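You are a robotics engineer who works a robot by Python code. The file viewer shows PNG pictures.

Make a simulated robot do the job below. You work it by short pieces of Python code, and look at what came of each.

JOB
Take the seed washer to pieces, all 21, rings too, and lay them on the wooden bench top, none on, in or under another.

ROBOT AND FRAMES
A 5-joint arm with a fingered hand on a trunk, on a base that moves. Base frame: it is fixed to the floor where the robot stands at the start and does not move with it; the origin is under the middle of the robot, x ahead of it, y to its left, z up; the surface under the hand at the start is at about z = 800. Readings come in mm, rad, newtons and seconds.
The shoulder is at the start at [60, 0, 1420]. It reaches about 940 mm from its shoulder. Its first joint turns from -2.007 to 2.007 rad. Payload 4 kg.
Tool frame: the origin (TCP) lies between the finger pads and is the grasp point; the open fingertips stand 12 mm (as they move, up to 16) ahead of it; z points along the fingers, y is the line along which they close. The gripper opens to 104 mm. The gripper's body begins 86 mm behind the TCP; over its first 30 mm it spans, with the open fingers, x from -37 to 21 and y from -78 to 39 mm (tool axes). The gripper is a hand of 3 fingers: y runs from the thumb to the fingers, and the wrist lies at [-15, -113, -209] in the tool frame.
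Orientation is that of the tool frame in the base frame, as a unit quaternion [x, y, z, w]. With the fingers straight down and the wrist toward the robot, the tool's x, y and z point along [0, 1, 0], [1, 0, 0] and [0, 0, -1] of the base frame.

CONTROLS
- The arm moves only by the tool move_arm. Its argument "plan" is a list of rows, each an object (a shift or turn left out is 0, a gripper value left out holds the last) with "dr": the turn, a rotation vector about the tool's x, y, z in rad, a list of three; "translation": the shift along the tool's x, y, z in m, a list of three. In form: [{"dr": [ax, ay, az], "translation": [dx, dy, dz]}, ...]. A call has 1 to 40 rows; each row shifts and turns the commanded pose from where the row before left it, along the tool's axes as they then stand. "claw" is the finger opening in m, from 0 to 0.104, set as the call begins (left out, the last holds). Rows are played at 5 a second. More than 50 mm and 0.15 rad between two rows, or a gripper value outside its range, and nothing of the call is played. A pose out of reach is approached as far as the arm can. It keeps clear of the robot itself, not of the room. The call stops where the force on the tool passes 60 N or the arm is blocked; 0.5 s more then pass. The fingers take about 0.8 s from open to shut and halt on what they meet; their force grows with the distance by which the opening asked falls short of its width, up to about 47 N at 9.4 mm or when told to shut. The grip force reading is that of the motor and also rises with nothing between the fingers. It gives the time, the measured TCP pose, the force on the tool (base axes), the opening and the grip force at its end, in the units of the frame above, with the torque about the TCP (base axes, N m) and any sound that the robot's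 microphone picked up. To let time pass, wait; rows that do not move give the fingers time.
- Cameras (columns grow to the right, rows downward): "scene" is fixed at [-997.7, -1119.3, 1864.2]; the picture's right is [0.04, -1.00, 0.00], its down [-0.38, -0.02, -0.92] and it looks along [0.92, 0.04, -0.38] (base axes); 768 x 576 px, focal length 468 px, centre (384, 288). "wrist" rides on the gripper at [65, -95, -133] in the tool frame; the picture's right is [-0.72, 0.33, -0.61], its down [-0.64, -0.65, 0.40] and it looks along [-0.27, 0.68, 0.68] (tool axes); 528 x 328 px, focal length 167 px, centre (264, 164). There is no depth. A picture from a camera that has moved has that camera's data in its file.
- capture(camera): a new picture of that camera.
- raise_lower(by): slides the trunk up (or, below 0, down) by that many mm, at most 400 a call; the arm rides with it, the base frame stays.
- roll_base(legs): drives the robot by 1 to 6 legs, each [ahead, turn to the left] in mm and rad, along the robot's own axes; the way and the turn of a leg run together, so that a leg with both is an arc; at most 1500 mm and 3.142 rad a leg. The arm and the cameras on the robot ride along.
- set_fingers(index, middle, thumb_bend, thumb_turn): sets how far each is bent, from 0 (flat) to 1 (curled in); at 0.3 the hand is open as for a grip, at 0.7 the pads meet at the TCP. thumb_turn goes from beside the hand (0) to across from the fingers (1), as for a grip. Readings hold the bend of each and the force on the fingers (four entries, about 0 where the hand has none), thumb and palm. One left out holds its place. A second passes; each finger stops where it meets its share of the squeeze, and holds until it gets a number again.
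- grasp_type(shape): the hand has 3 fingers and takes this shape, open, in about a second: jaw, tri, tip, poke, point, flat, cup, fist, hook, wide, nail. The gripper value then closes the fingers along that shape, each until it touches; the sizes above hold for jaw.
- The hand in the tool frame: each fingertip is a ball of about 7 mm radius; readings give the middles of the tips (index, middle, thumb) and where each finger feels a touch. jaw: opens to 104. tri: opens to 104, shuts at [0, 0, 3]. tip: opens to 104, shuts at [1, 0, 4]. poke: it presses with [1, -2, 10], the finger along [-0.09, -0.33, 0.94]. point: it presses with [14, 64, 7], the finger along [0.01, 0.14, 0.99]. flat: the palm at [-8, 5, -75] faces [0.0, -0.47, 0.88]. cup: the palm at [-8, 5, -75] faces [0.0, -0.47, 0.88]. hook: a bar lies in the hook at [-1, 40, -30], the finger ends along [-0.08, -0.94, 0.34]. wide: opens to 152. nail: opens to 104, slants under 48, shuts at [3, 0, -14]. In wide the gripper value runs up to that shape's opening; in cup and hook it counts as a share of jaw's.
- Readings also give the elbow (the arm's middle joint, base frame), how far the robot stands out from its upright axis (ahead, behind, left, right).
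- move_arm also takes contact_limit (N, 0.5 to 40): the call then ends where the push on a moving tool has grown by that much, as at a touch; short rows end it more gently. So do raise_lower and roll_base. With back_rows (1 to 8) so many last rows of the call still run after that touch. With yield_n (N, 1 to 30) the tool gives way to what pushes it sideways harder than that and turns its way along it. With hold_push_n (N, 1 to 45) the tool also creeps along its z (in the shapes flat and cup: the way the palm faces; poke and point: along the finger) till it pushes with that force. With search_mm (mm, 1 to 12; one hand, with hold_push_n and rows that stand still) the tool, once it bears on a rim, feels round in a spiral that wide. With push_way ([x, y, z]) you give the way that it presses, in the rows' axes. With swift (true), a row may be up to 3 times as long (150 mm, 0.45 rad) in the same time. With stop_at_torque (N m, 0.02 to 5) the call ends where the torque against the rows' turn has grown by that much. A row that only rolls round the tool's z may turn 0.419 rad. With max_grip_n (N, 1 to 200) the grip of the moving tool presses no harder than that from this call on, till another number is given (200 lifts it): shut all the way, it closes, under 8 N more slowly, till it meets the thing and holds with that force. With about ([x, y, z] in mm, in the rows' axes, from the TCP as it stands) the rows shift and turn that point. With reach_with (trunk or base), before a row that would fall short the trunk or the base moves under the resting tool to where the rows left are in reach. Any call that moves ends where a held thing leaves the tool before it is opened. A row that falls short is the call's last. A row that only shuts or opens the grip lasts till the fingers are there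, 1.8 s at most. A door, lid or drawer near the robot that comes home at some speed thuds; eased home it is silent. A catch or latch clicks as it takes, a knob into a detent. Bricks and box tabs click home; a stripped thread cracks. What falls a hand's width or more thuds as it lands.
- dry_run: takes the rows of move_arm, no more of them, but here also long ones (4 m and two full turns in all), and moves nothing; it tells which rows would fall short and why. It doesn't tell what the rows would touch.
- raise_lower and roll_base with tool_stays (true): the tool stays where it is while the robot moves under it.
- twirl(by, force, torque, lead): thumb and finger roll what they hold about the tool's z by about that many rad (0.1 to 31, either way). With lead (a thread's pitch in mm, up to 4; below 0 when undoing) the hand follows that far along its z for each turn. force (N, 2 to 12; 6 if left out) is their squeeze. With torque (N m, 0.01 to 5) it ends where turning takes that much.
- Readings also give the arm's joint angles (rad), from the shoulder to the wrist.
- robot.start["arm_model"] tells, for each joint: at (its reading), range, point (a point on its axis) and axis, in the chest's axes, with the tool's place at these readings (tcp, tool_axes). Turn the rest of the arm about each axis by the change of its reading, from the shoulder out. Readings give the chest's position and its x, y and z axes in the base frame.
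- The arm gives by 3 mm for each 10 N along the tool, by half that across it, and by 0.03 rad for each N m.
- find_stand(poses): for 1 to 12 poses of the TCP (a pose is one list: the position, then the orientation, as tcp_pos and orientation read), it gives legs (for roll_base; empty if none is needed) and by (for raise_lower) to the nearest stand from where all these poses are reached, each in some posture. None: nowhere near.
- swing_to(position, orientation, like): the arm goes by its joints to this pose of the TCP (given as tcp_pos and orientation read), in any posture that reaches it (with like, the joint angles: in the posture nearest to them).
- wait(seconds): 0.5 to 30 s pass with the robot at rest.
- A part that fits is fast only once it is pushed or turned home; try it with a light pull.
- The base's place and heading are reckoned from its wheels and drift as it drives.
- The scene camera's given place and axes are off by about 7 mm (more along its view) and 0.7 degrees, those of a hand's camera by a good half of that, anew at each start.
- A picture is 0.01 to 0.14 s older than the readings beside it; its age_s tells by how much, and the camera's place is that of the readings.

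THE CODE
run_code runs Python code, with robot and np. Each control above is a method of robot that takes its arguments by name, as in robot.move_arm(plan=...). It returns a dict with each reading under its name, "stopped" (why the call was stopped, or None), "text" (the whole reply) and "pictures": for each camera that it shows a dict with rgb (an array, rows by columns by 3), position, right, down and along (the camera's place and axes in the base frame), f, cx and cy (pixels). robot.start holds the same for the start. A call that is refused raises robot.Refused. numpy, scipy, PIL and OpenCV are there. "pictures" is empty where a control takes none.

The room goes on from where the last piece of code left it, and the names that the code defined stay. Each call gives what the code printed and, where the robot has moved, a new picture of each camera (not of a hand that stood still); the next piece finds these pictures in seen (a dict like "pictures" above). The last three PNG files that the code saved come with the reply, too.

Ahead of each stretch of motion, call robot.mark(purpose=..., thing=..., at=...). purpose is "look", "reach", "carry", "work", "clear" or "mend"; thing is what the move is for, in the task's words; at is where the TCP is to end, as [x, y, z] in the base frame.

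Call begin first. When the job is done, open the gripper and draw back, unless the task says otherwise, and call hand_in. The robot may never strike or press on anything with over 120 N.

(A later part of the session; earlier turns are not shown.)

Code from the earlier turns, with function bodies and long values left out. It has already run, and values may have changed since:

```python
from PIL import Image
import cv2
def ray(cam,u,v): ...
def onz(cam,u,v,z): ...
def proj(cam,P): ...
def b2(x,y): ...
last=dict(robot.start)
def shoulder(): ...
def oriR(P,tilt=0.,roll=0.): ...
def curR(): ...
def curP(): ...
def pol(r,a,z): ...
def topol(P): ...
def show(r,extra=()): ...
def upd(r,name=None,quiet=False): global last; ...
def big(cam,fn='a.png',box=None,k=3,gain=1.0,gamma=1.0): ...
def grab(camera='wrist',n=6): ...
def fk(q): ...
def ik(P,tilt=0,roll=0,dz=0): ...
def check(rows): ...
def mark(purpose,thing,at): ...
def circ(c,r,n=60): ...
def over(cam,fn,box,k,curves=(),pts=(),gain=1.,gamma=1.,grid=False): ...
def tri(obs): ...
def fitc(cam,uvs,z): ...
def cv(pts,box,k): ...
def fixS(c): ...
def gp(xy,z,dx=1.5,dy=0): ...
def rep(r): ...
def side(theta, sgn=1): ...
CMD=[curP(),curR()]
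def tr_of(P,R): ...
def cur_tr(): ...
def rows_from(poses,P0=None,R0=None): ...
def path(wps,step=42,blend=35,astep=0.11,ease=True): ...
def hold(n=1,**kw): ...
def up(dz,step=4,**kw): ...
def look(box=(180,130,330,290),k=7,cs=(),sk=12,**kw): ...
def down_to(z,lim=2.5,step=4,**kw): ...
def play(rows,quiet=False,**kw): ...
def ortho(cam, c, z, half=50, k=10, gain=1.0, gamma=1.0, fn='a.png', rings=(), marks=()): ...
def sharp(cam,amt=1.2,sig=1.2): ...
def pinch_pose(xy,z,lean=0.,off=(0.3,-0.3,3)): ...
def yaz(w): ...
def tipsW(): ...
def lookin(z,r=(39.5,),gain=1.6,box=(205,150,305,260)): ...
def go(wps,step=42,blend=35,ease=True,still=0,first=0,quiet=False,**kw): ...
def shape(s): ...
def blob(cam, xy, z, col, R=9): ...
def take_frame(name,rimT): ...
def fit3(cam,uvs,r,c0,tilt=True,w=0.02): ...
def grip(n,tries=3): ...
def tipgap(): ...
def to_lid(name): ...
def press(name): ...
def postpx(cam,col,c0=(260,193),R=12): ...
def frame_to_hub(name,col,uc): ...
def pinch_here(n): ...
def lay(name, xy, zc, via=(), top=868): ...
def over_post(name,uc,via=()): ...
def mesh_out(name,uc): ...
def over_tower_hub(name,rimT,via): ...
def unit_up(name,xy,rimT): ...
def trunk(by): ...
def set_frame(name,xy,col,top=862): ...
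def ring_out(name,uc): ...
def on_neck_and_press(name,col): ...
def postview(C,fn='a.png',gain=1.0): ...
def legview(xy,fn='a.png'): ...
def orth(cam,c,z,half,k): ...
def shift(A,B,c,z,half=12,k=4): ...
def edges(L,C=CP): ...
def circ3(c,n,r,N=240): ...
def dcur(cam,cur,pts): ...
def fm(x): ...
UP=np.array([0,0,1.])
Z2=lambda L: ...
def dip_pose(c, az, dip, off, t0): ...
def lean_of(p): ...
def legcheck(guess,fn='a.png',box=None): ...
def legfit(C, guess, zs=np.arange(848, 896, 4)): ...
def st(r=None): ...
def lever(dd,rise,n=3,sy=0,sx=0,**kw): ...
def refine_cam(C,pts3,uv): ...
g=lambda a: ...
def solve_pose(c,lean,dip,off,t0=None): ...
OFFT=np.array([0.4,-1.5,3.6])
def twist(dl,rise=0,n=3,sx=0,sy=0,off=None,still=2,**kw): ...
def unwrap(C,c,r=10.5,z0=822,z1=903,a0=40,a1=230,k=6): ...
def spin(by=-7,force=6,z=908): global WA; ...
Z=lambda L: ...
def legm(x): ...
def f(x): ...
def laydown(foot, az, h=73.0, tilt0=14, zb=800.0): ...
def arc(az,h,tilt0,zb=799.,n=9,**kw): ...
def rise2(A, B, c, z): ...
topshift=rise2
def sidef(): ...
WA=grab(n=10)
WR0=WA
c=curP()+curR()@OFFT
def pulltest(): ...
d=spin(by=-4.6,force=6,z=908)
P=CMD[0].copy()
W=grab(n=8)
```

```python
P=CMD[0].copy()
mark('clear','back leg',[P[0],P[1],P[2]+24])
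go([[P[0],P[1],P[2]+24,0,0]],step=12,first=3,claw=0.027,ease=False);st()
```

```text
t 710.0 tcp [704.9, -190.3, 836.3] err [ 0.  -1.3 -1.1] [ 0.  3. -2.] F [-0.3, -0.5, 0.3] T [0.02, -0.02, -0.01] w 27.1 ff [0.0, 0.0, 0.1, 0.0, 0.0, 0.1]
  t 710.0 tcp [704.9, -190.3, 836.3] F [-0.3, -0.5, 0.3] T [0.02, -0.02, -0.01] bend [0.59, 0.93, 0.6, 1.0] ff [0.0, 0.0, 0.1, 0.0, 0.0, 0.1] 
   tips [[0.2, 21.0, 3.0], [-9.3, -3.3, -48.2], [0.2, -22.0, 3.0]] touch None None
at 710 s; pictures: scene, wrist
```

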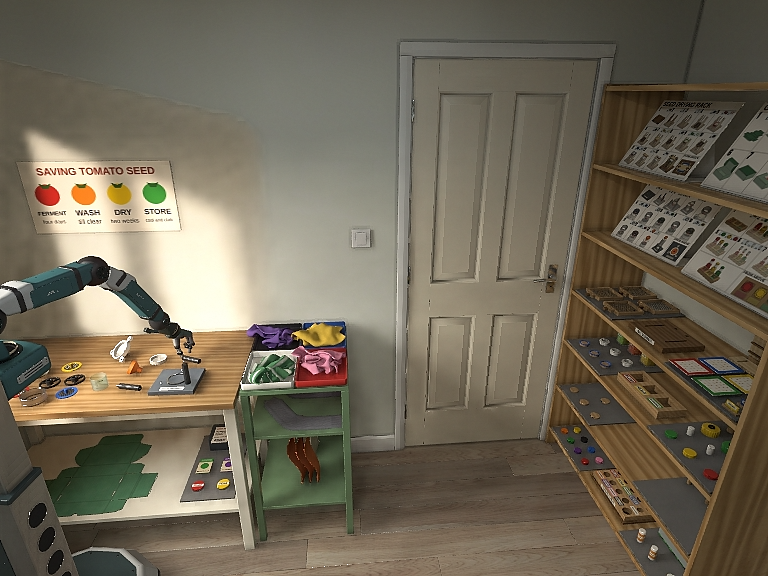

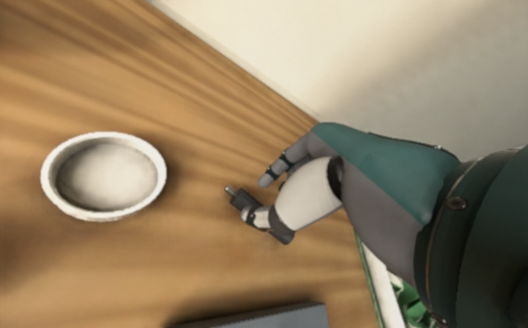

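```python
L=np.array([508,-285.])
p=solve_pose(np.r_[L,896.5],0.01,0,OFFT,[0,0.]);print(p)
mark('reach','right leg',p[:3])
go([[690,-198,915,0,0],[610,-240,955,0,0],[p[0],p[1],942,0,0]],claw=0.034,blend=45)
C=grab(n=10)
ortho(sharp(C,.7),L,905,half=40,k=10,gain=1.6,gamma=.8,fn='o.png',rings=(10.5,))
uv=proj(C,np.r_[L,870]);b=(int(uv[0])-45,int(uv[1])-55);box=(b[0],b[1],b[0]+90,b[1]+110)
over(sharp(C,.7),'a.png',box,9,curves=[circ3(np.r_[L,z],UP,r) for z,r in ((905,10),(870,10),(820,10),(919,4))],gain=1.5,gamma=.8)
```

```text
[ 509.02 -286.17  900.1     0.      0.  ]
t 712.3 tcp [508.9, -284.6, 940.8] err [-0.1  1.6 -1.2] [ 1. -2. -1.] F [-0.5, -0.1, 0.1] T [-0.01, 0.0, 0.01] w 33.3 ff [0.0, 0.1, 0.0, 0.1, 0.0, 0.0]
at 712 s; pictures: scene, wrist, o.png, a.png
```

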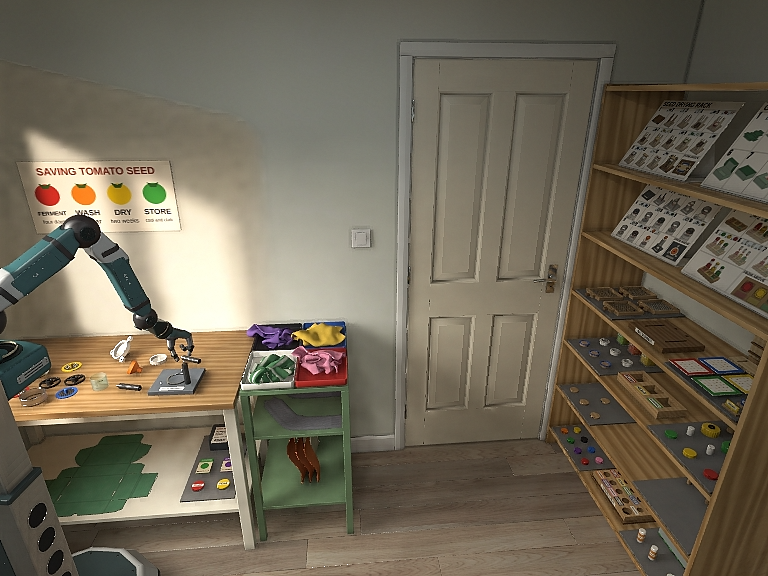

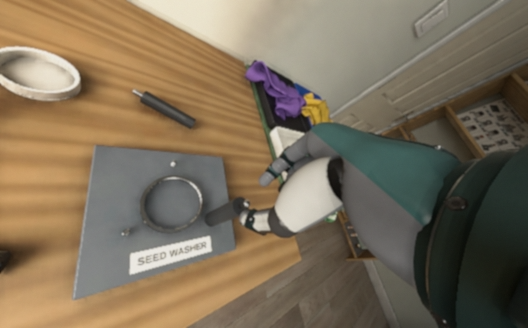

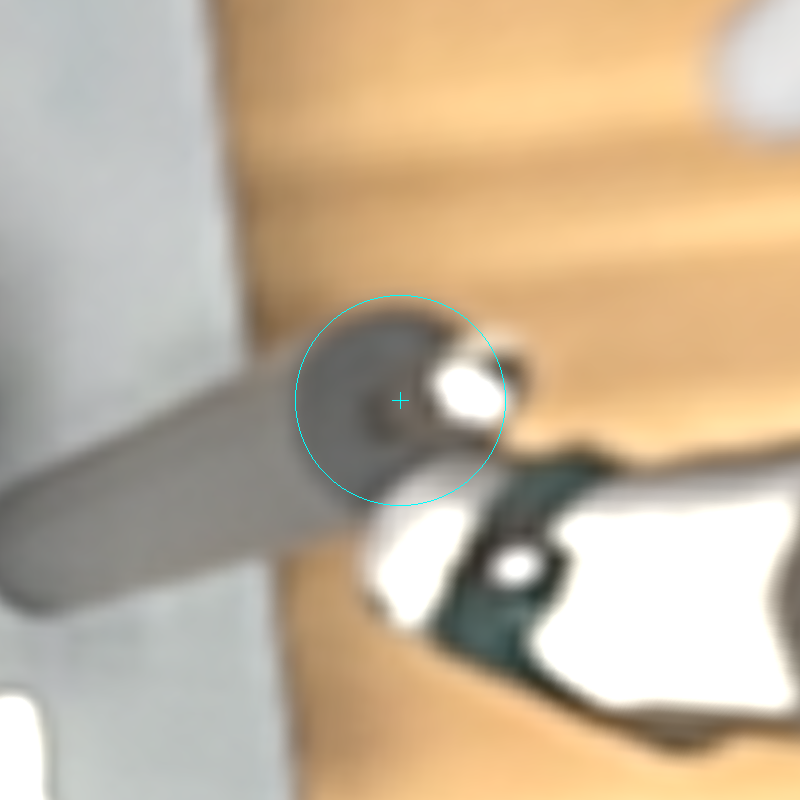

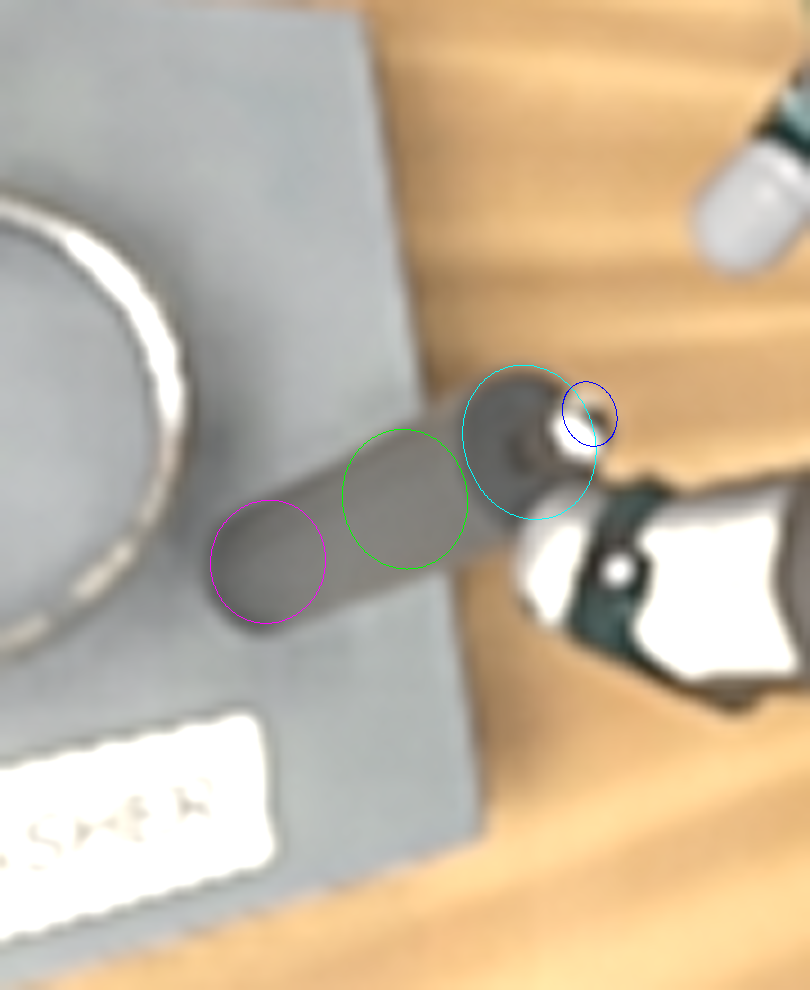

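```python
L=np.array([506.7,-284.8])
p=solve_pose(np.r_[L,896.5],0.01,0,OFFT,[0,0.]);print(p)
# present error of the arm
e=curP()-CMD[0];print(e)
mark('reach','right leg',p[:3])
go([[p[0],p[1]-0.7,p[2],p[3],p[4]]],step=14,contact_limit=4);st()
c=curP()+curR()@OFFT;print(c)
C=grab(n=10)
ortho(sharp(C,.7),c[:2],905,half=30,k=14,gain=1.6,gamma=.8,fn='o.png',rings=(10.5,))
```

```text
[ 507.72 -285.97  900.1     0.      0.  ]
[-0.06  0.79 -0.6 ]
t 714.4 tcp [507.8, -287.9, 899.5] err [ 0.1 -1.2 -0.6] [-1.  2.  2.] F [-0.5, 0.4, 0.0] T [0.02, 0.0, 0.03] w 33.3 ff [0.1, 0.0, 0.0, 0.0, 0.0, 0.1]
  t 714.4 tcp [507.8, -287.9, 899.5] F [-0.5, 0.4, 0.0] T [0.02, 0.0, 0.03] bend [0.57, 0.93, 0.57, 1.0] ff [0.1, 0.0, 0.0, 0.0, 0.0, 0.1] 
   tips [[0.7, 24.0, 4.0], [-8.7, -3.7, -47.1], [0.3, -24.3, 3.1]] touch None None
[ 506.78 -286.73  895.9 ]
at 714 s; pictures: scene, wrist, o.png
```

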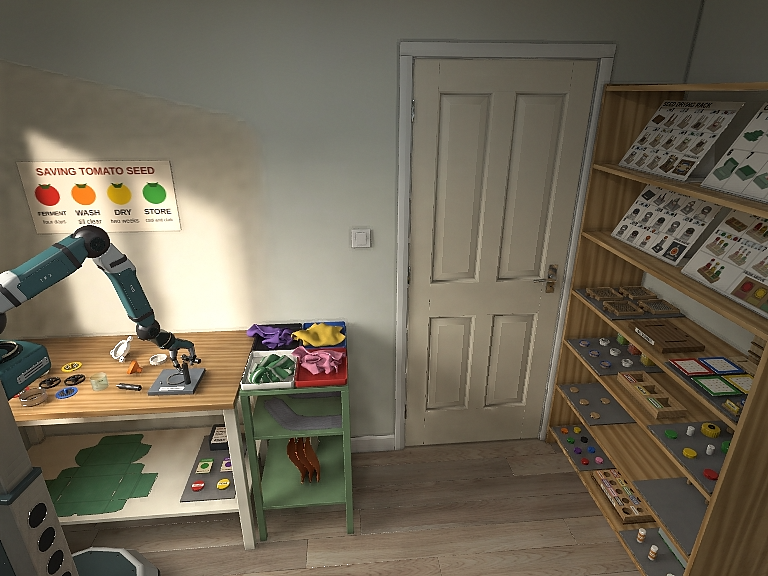

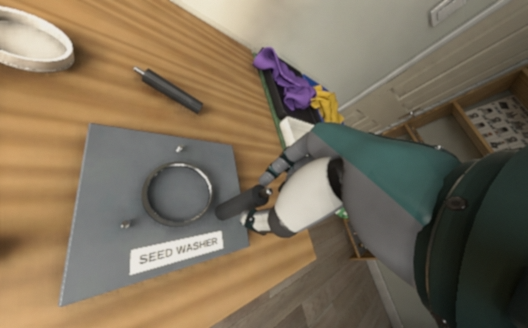

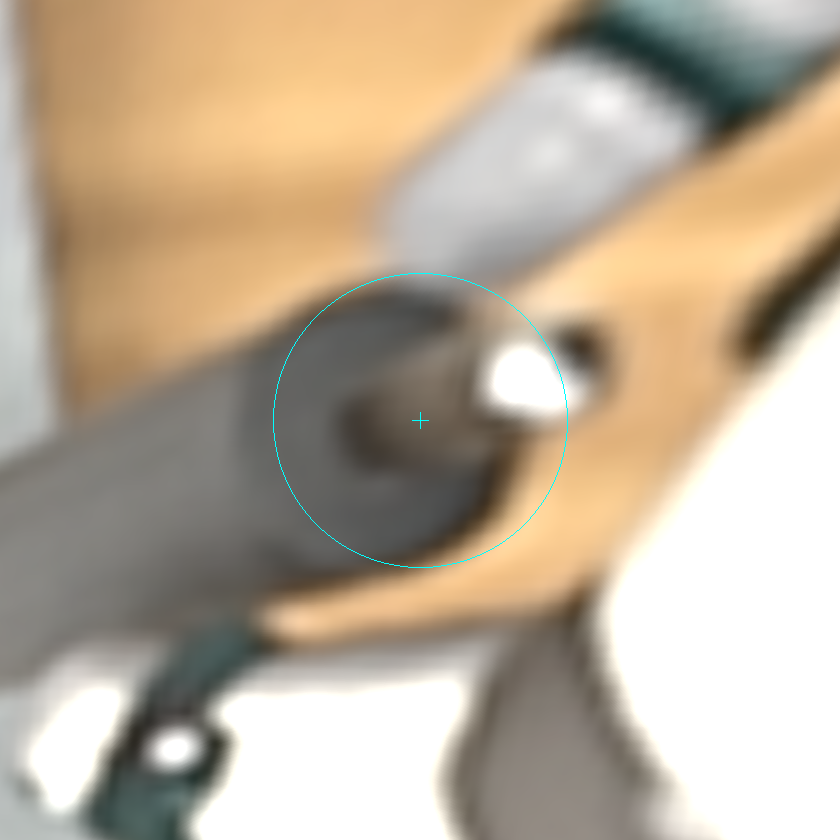

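```python
P=CMD[0].copy()
mark('reach','right leg',P+[-.6,2,0])
go([[P[0]-0.6,P[1]+1.8,P[2]+0.3,*cur_tr()]],step=4,ease=False,still=1)
c=curP()+curR()@OFFT;print(c)
C=grab(n=10)
ortho(sharp(C,.7),c[:2],905,half=30,k=14,gain=1.6,gamma=.8,fn='o.png',rings=(10.5,))
ortho(sharp(C,.7),(531,-232),820,half=110,k=4,gain=1.3,gamma=.9,fn='a.png',marks=[(470,-205,18)])
```

```text
t 715.1 tcp [507.9, -285.8, 899.4] err [ 0.8 -0.9 -1. ] [-1.  2. -0.] F [-0.9, 0.2, 0.1] T [0.01, 0.0, 0.0] w 33.3 ff [0.0, 0.0, 0.0, 0.0, 0.0, 0.0]
[ 506.88 -284.63  895.8 ]
at 715 s; pictures: scene, wrist, o.png, a.png
```

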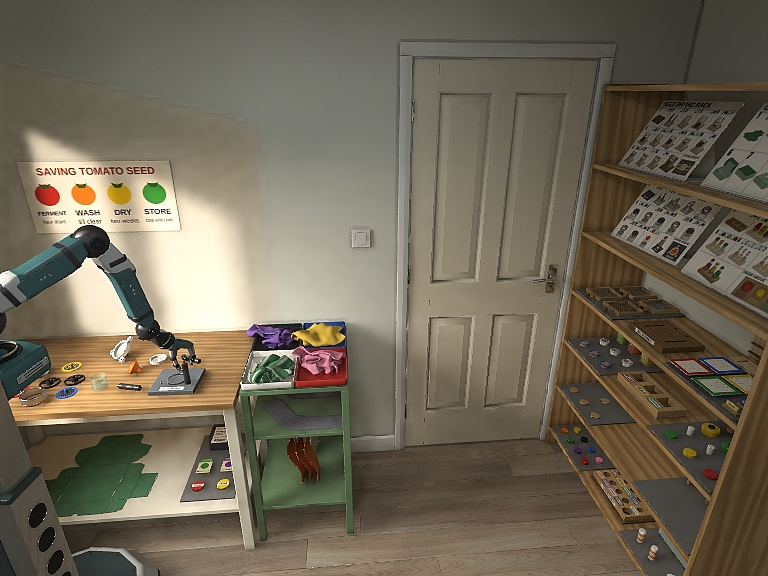

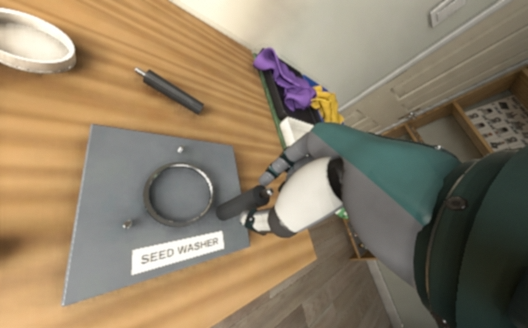

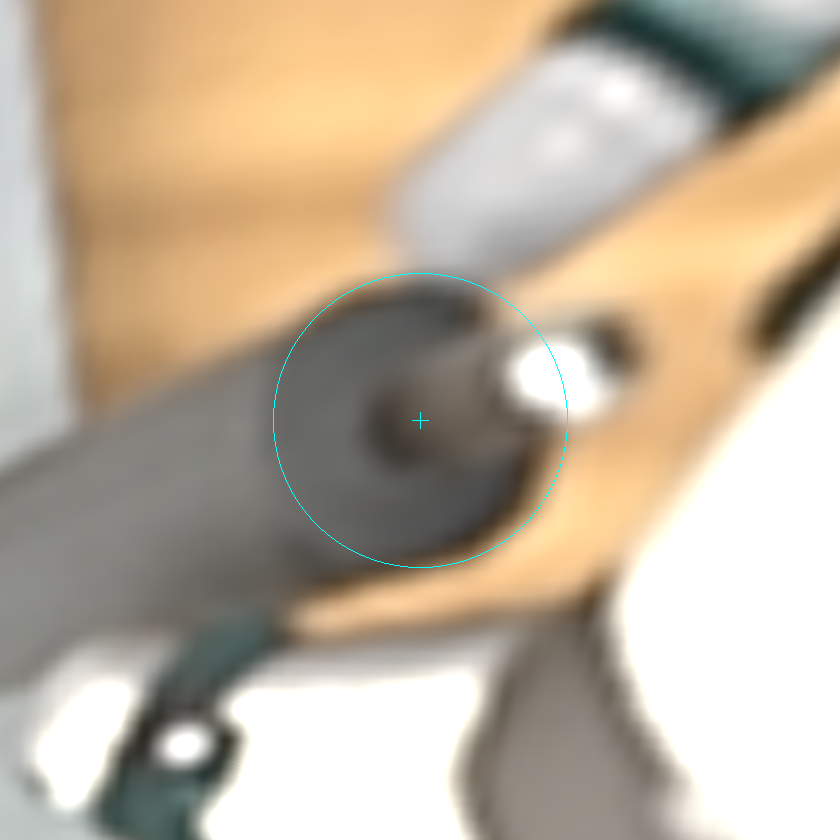

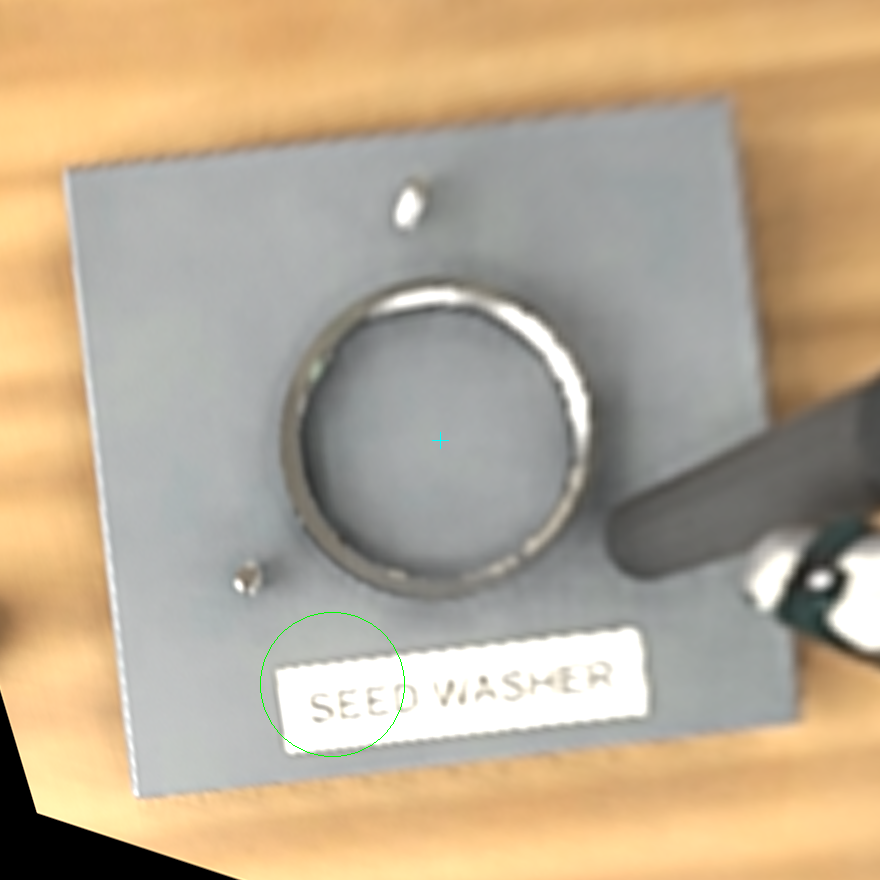

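```python
WA=grab(n=10);WR0=WA;REFP=(470,-200)
mark('work','right leg',curP())
r1=spin(force=7,z=905.5);st()
```

```text
fingers rolled: -6.912 | strokes: 12  []
  rise (2.17, array([ 0.89, -2.07], dtype=float32), array([ 0.05, -0.31,  0.99]), 0.995)
  t 741.8 tcp [507.8, -285.9, 899.3] F [0.28, 0.05, 0.04] T [0.02, 0.02, 0.0] bend [0.6, 0.95, 0.59, 1.0] ff [0.1, 0.1, 0.1, 0.0, 0.1, 0.1] 
   tips [[1.4, 18.2, 3.4], [-8.2, -4.1, -51.1], [0.2, -21.6, 2.9]] touch None None
at 742 s; pictures: scene, wrist, o2.png
```

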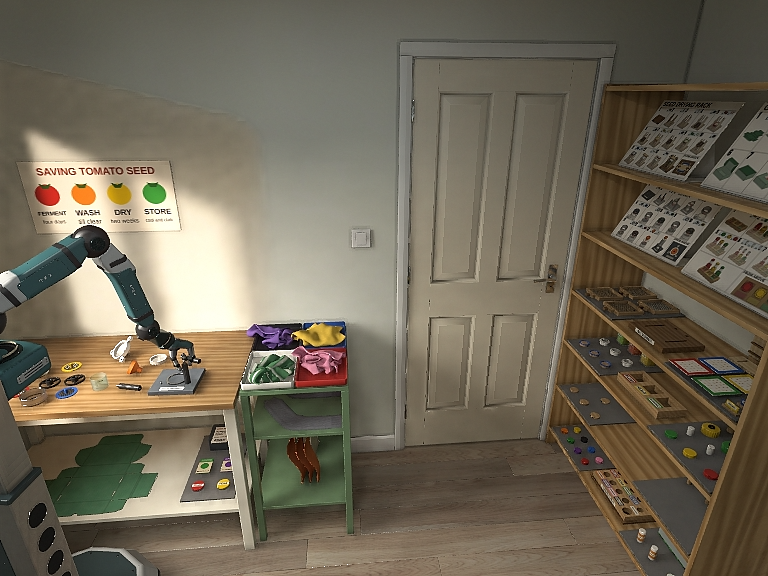

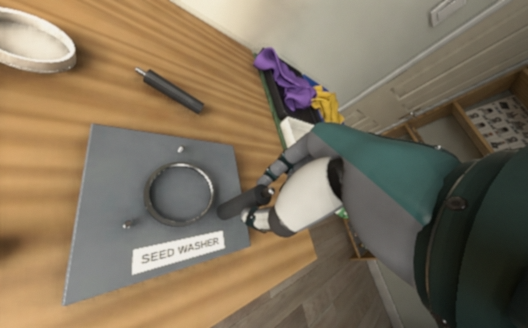

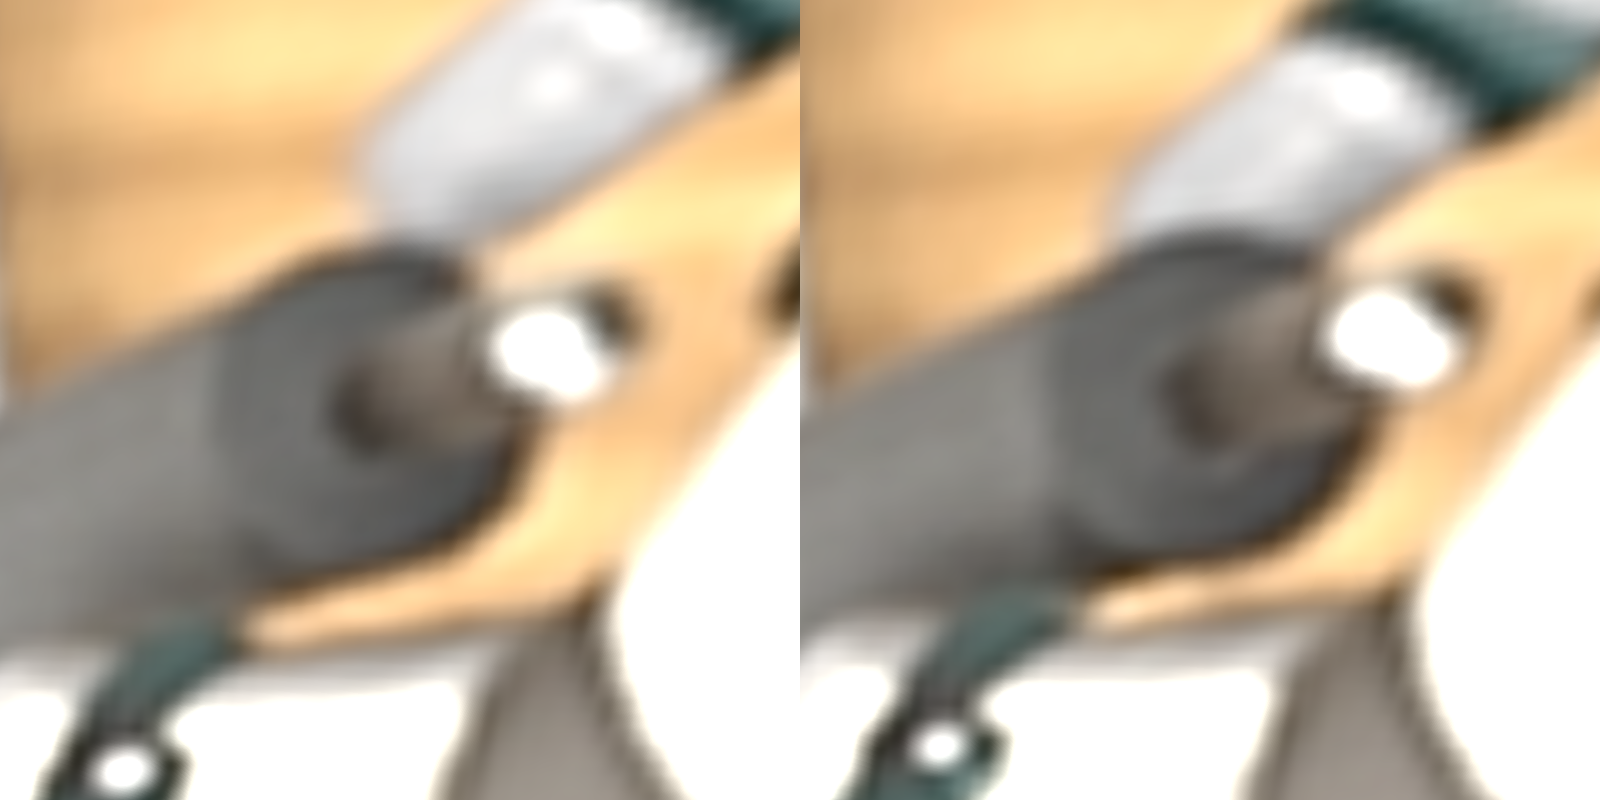

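```python
r2=spin(force=6,z=907);st()
c=(curP()+curR()@OFFT)[:2];print(topshift(WR0,WA,c,905.5))
```

```text
fingers rolled: -6.946 | strokes: 12  []
  rise (1.35, array([ 0.52, -1.18], dtype=float32), array([-0.01, -0.08,  1.  ]), 0.995)
  t 768.2 tcp [507.8, -285.8, 899.3] F [0.11, -0.42, 0.25] T [0.02, -0.01, 0.0] bend [0.6, 0.95, 0.59, 1.0] ff [0.0, 0.1, 0.1, 0.1, 0.0, 0.0] 
   tips [[2.4, 18.6, 3.9], [-7.9, -2.8, -51.0], [-1.2, -21.8, 3.5]] touch None None
(3.69, array([ 1.49, -3.38], dtype=float32), array([ 0.05, -0.4 ,  1.  ]), 0.99)
at 768 s; pictures: scene, wrist, o2.png
```

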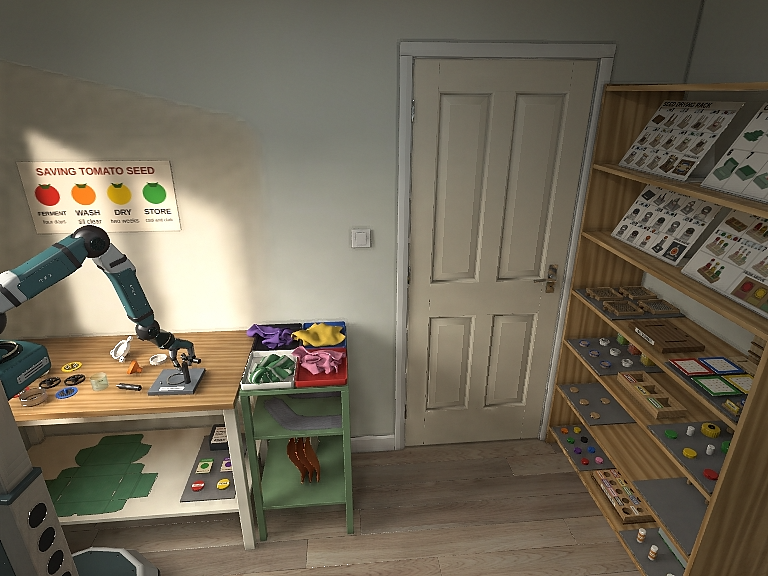

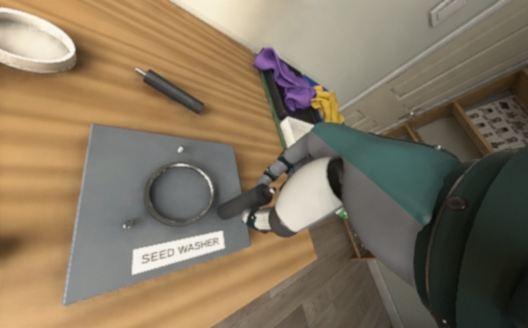

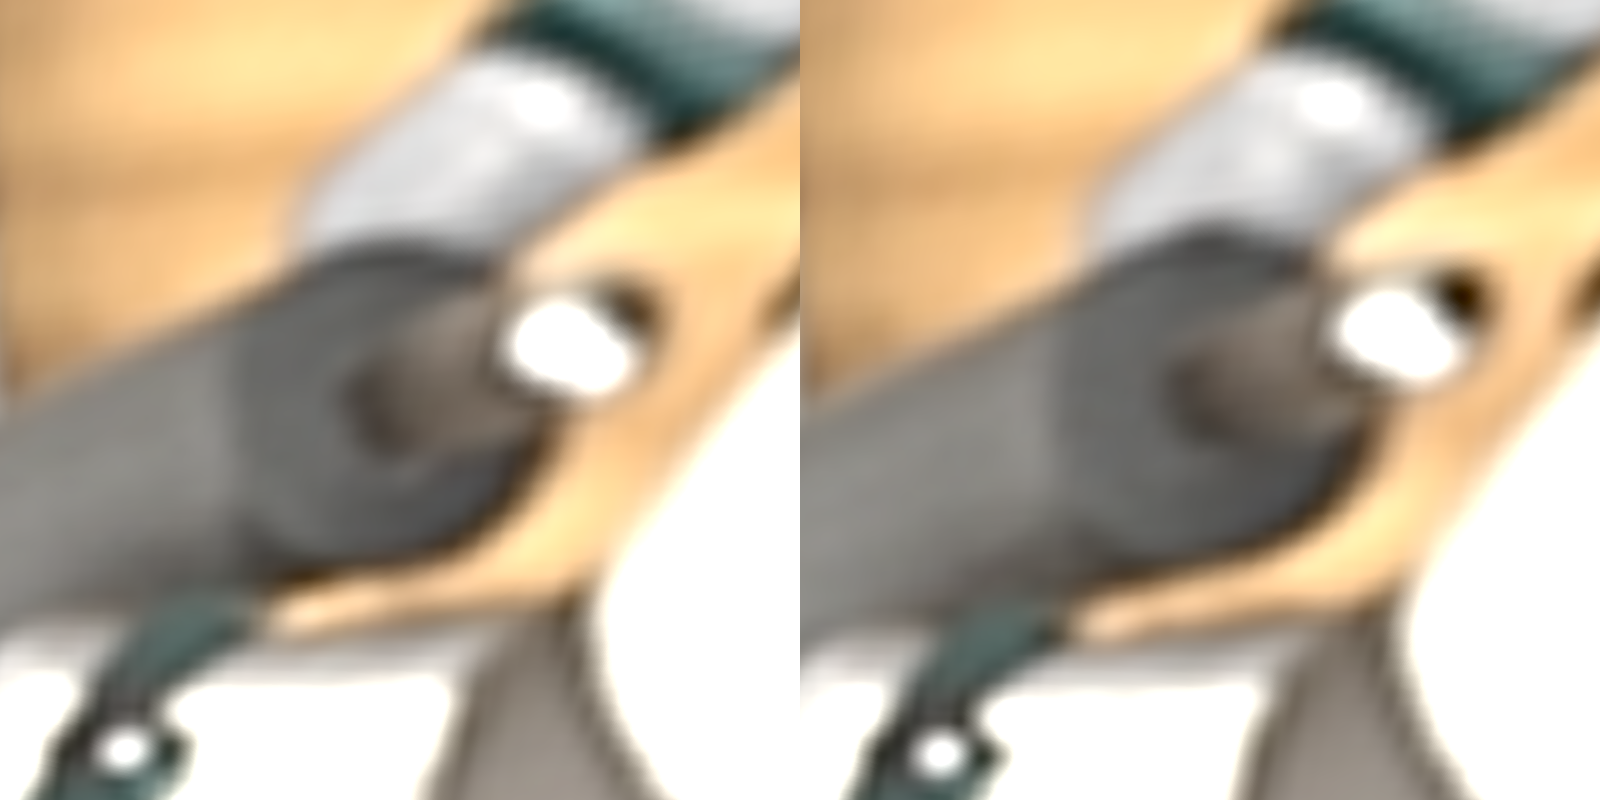

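```python
c=(curP()+curR()@OFFT)[:2]
cam=np.array(WR0['position']);print(cam,np.array(WA['position']))
d=c-cam[:2];D=np.linalg.norm(d);d/=D
def prof(X,z,c0,dirv,s):
    out=[]
    n=np.array([-dirv[1],dirv[0]])
    for w in np.linspace(-3,3,7):
        P=np.c_[c0[0]+s*dirv[0]+w*n[0],c0[1]+s*dirv[1]+w*n[1],np.full(len(s),z)]
        uv=(proj(X,P)-.5).astype(np.float32)
        out.append(cv2.remap(X['rgb'].astype(np.float32),uv[None,:,0],uv[None,:,1],cv2.INTER_CUBIC)[0].mean(1))
    return np.mean(out,0)
s=np.arange(-16,2,1.)
for X in (WR0,WA): print(np.round(prof(X,820,c,d,s)))
print(s, D/(cam[2]-820))
for q in [(470,-200),(590,-222),(496,-183),(478,-270),(531,-195),(560,-255)]: print(q,shift(WR0,WA,q,820,half=14))
Image.fromarray(np.hstack([g(orth(sharp(X,.7),c,820,25,16)*1.5) for X in (WR0,WA)])).save('o2.png')
```

```text
[ 465.2 -179.  1032.4] [ 465.1 -179.1 1032.4]
[92. 92. 91. 87. 79. 67. 58. 55. 56. 57. 57. 58. 60. 62. 63. 64. 65. 66.]
[89. 88. 86. 85. 83. 81. 75. 66. 59. 56. 57. 58. 59. 60. 61. 62. 63. 64.]
[-16. -15. -14. -13. -12. -11. -10.  -9.  -8.  -7.  -6.  -5.  -4.  -3.
  -2.  -1.   0.   1.] 0.5344549630785052
(470, -200) [ 0.07 -0.41  0.99]
(590, -222) [ 0.33 -0.47  0.97]
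(496, -183) [-0.05 -0.24  0.96]
(478, -270) [ 0.01 -0.56  0.99]
(531, -195) [ 0.51 -0.49  1.  ]
(560, -255) [ 0.04 -0.83  0.97]
at 768 s; pictures: o2.png
```

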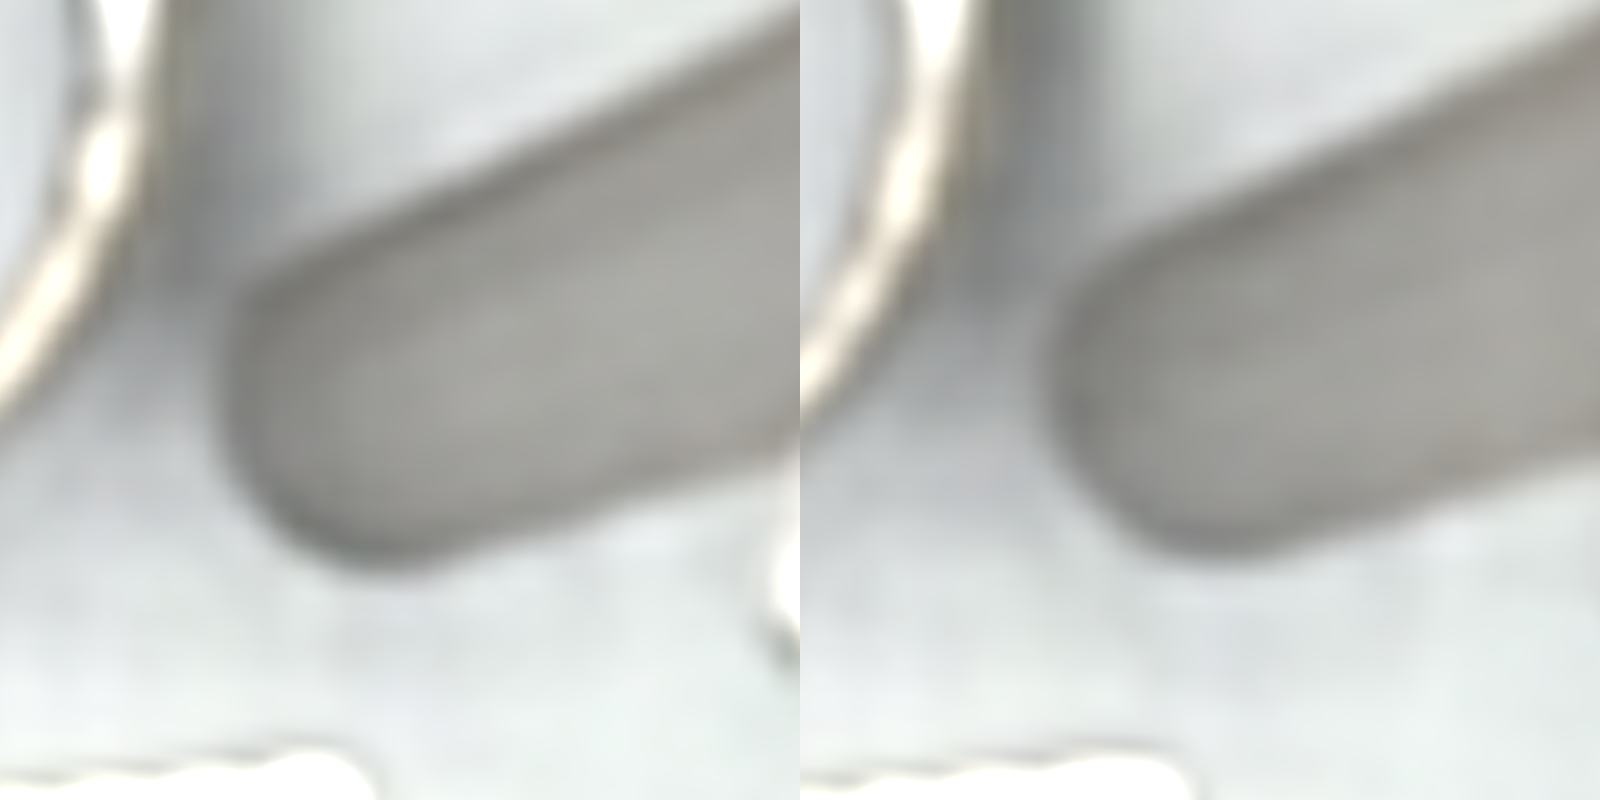

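```python
mark('work','right leg',curP())
r3=spin(by=-4.6,force=6,z=908.5);st()
c=(curP()+curR()@OFFT)[:2];print(topshift(WR0,WA,c,905.5))
```

```text
fingers rolled: -4.66 | strokes: 8  []
  rise (0.6, array([ 0.39, -0.48], dtype=float32), array([ 0.03, -0.03,  1.  ]), 0.997)
  t 787.1 tcp [507.8, -285.9, 899.3] F [-0.24, -0.12, 0.17] T [0.02, 0.02, 0.02] bend [0.6, 0.96, 0.59, 1.0] ff [0.1, 0.0, 0.0, 0.0, 0.0, 0.0] 
   tips [[0.2, 19.1, 4.8], [-7.9, -2.8, -51.0], [0.4, -21.6, 2.8]] touch None None
(4.04, array([ 1.8 , -3.64], dtype=float32), array([ 0.07, -0.43,  1.  ]), 0.986)
at 787 s; pictures: scene, wrist, o2.png
```

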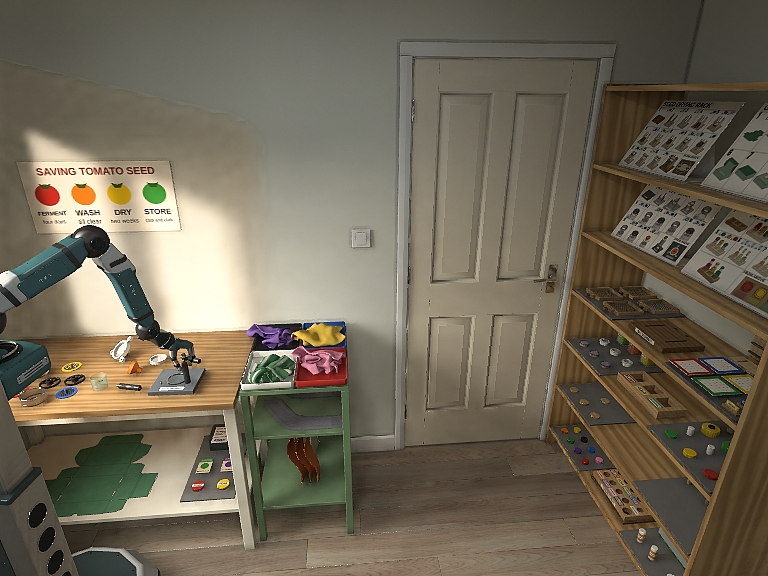

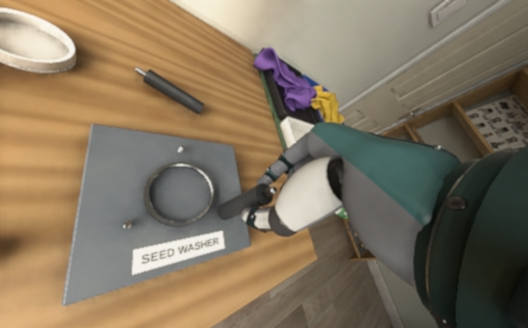

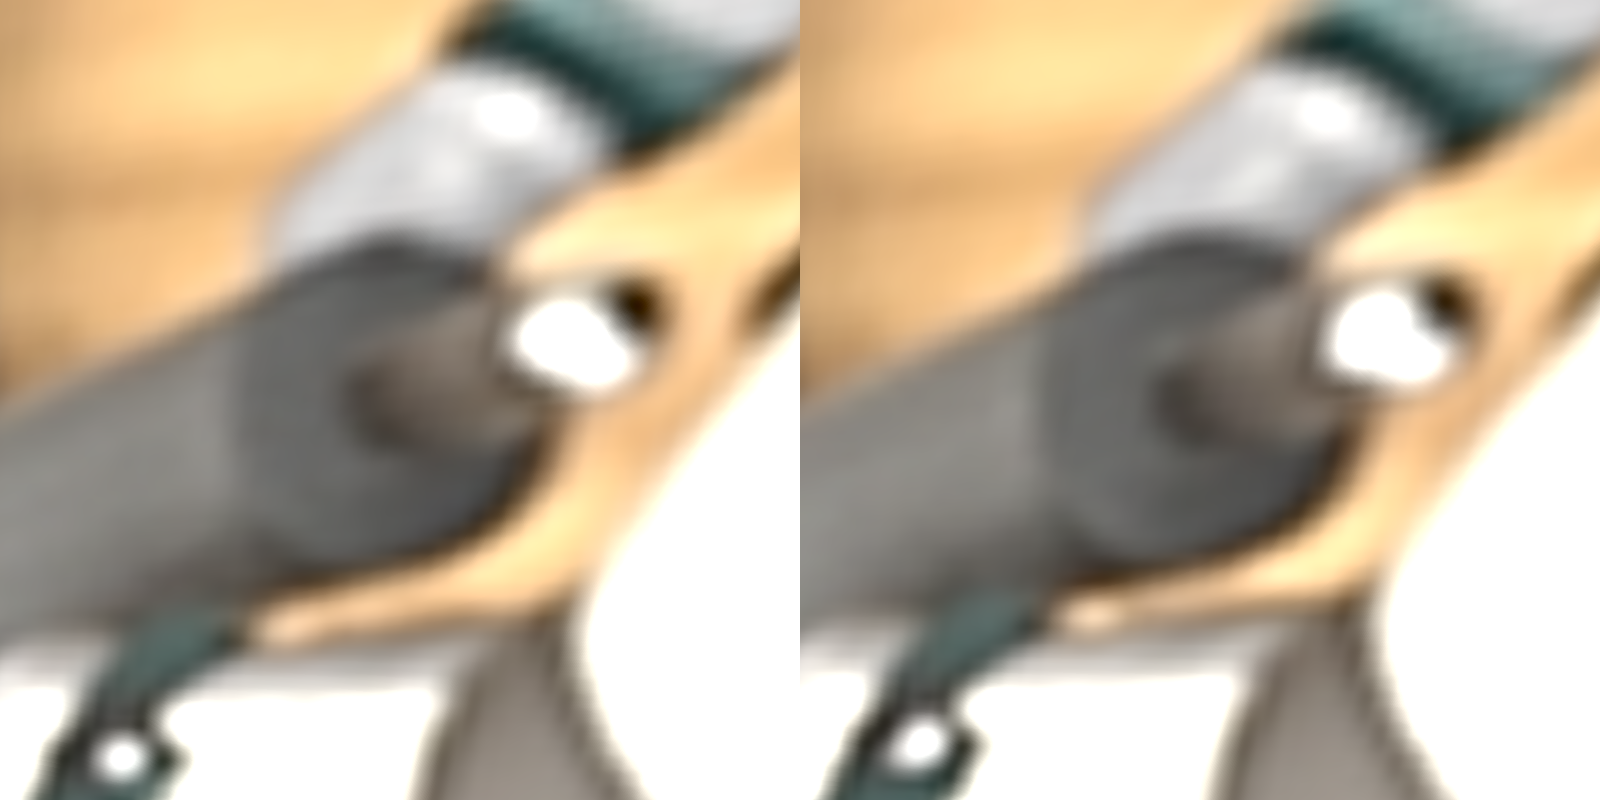

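```python
mark('work','right leg',curP()+[0,0,16])
ok=pulltest();print(ok)
C,box=legcheck((curP()+curR()@OFFT)[:2])
```

```text
!! mean force: [-0.13, 0.07, 0.03]
  !! touch: [[1.1, 10.3, 4.0], -, [-0.3, -10.8, 3.0]]
t 789.4 tcp [506.4, -286.3, 915.0] err [-1.4 -0.4 -0.3] [-1.  1. -1.] F [0.1, 0.4, -1.4] T [0.01, 0.0, 0.01] w 18.8 ff [6.3, 0.0, 0.0, 0.0, 6.6, 0.1]
  !! touch: [[1.3, 10.1, 3.9], -, [0.2, -12.1, 2.7]]
  t 789.4 tcp [506.4, -286.3, 915.0] F [0.1, 0.4, -1.4] T [0.01, 0.0, 0.01] bend [0.64, 1.0, 0.62, 1.0] ff [6.3, 0.0, 0.0, 0.0, 6.6, 0.1] 
   tips [[-0.3, 14.4, 3.7], [-8.4, -3.1, -58.1], [0.2, -16.5, 3.0]] touch [[1.3, 10.1, 3.9], None, [0.2, -12.1, 2.7]] None
True
tips centre [ 505.5 -285.8  911.7] box (191, 153, 281, 263)
at 789 s; pictures: scene, wrist, a.png
```

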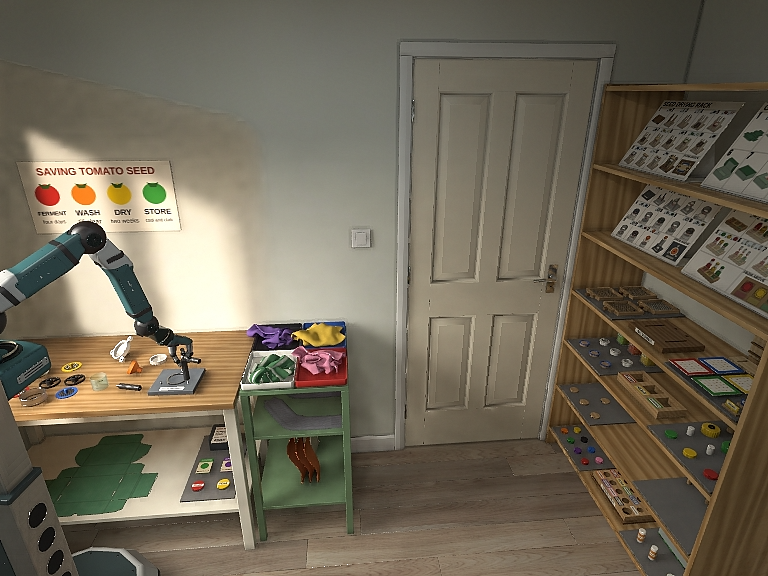

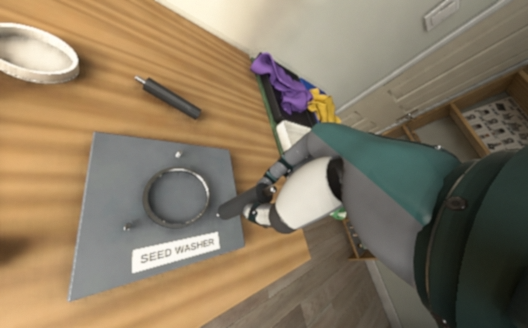

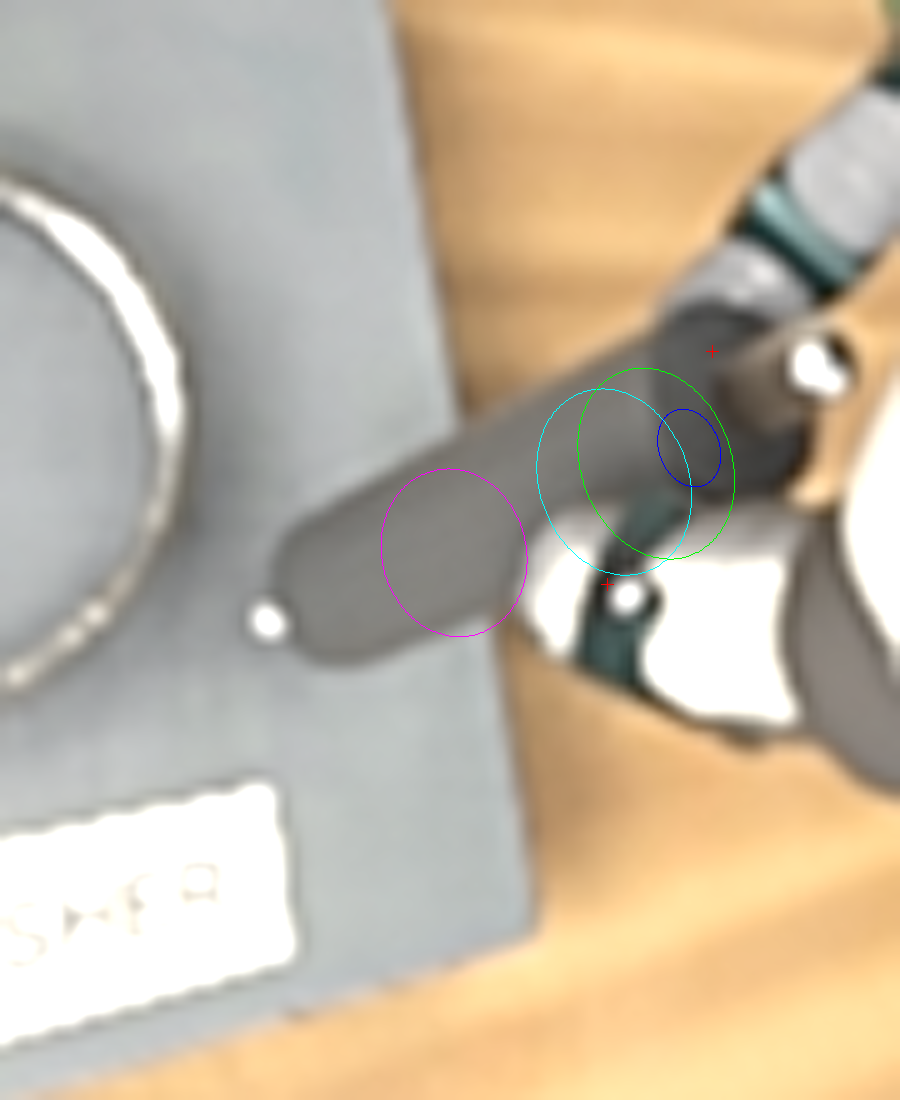

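```python
ortho(sharp(C,.7),(600,-250),799.5,half=270,k=1.8,gain=1.1,gamma=.9,fn='o.png',marks=[(x,y,3) for x in range(400,851,50) for y in range(-500,1,50)])
for f in [(560,-420),(600,-420),(520,-425),(640,-400)]:
    R=oriR([f[0],f[1],900]);az=np.degrees(np.arctan2(R[1,0],R[0,0]));print(f,az,np.round(np.array(f)+100*R[:2,0]))
```

```text
(560, -420) 48.64706718773423 [ 626. -345.]
(600, -420) 50.863876434351795 [ 663. -342.]
(520, -425) 45.88377978843696 [ 590. -353.]
(640, -400) 54.18516742417634 [ 699. -319.]
at 789 s; pictures: o.png
```

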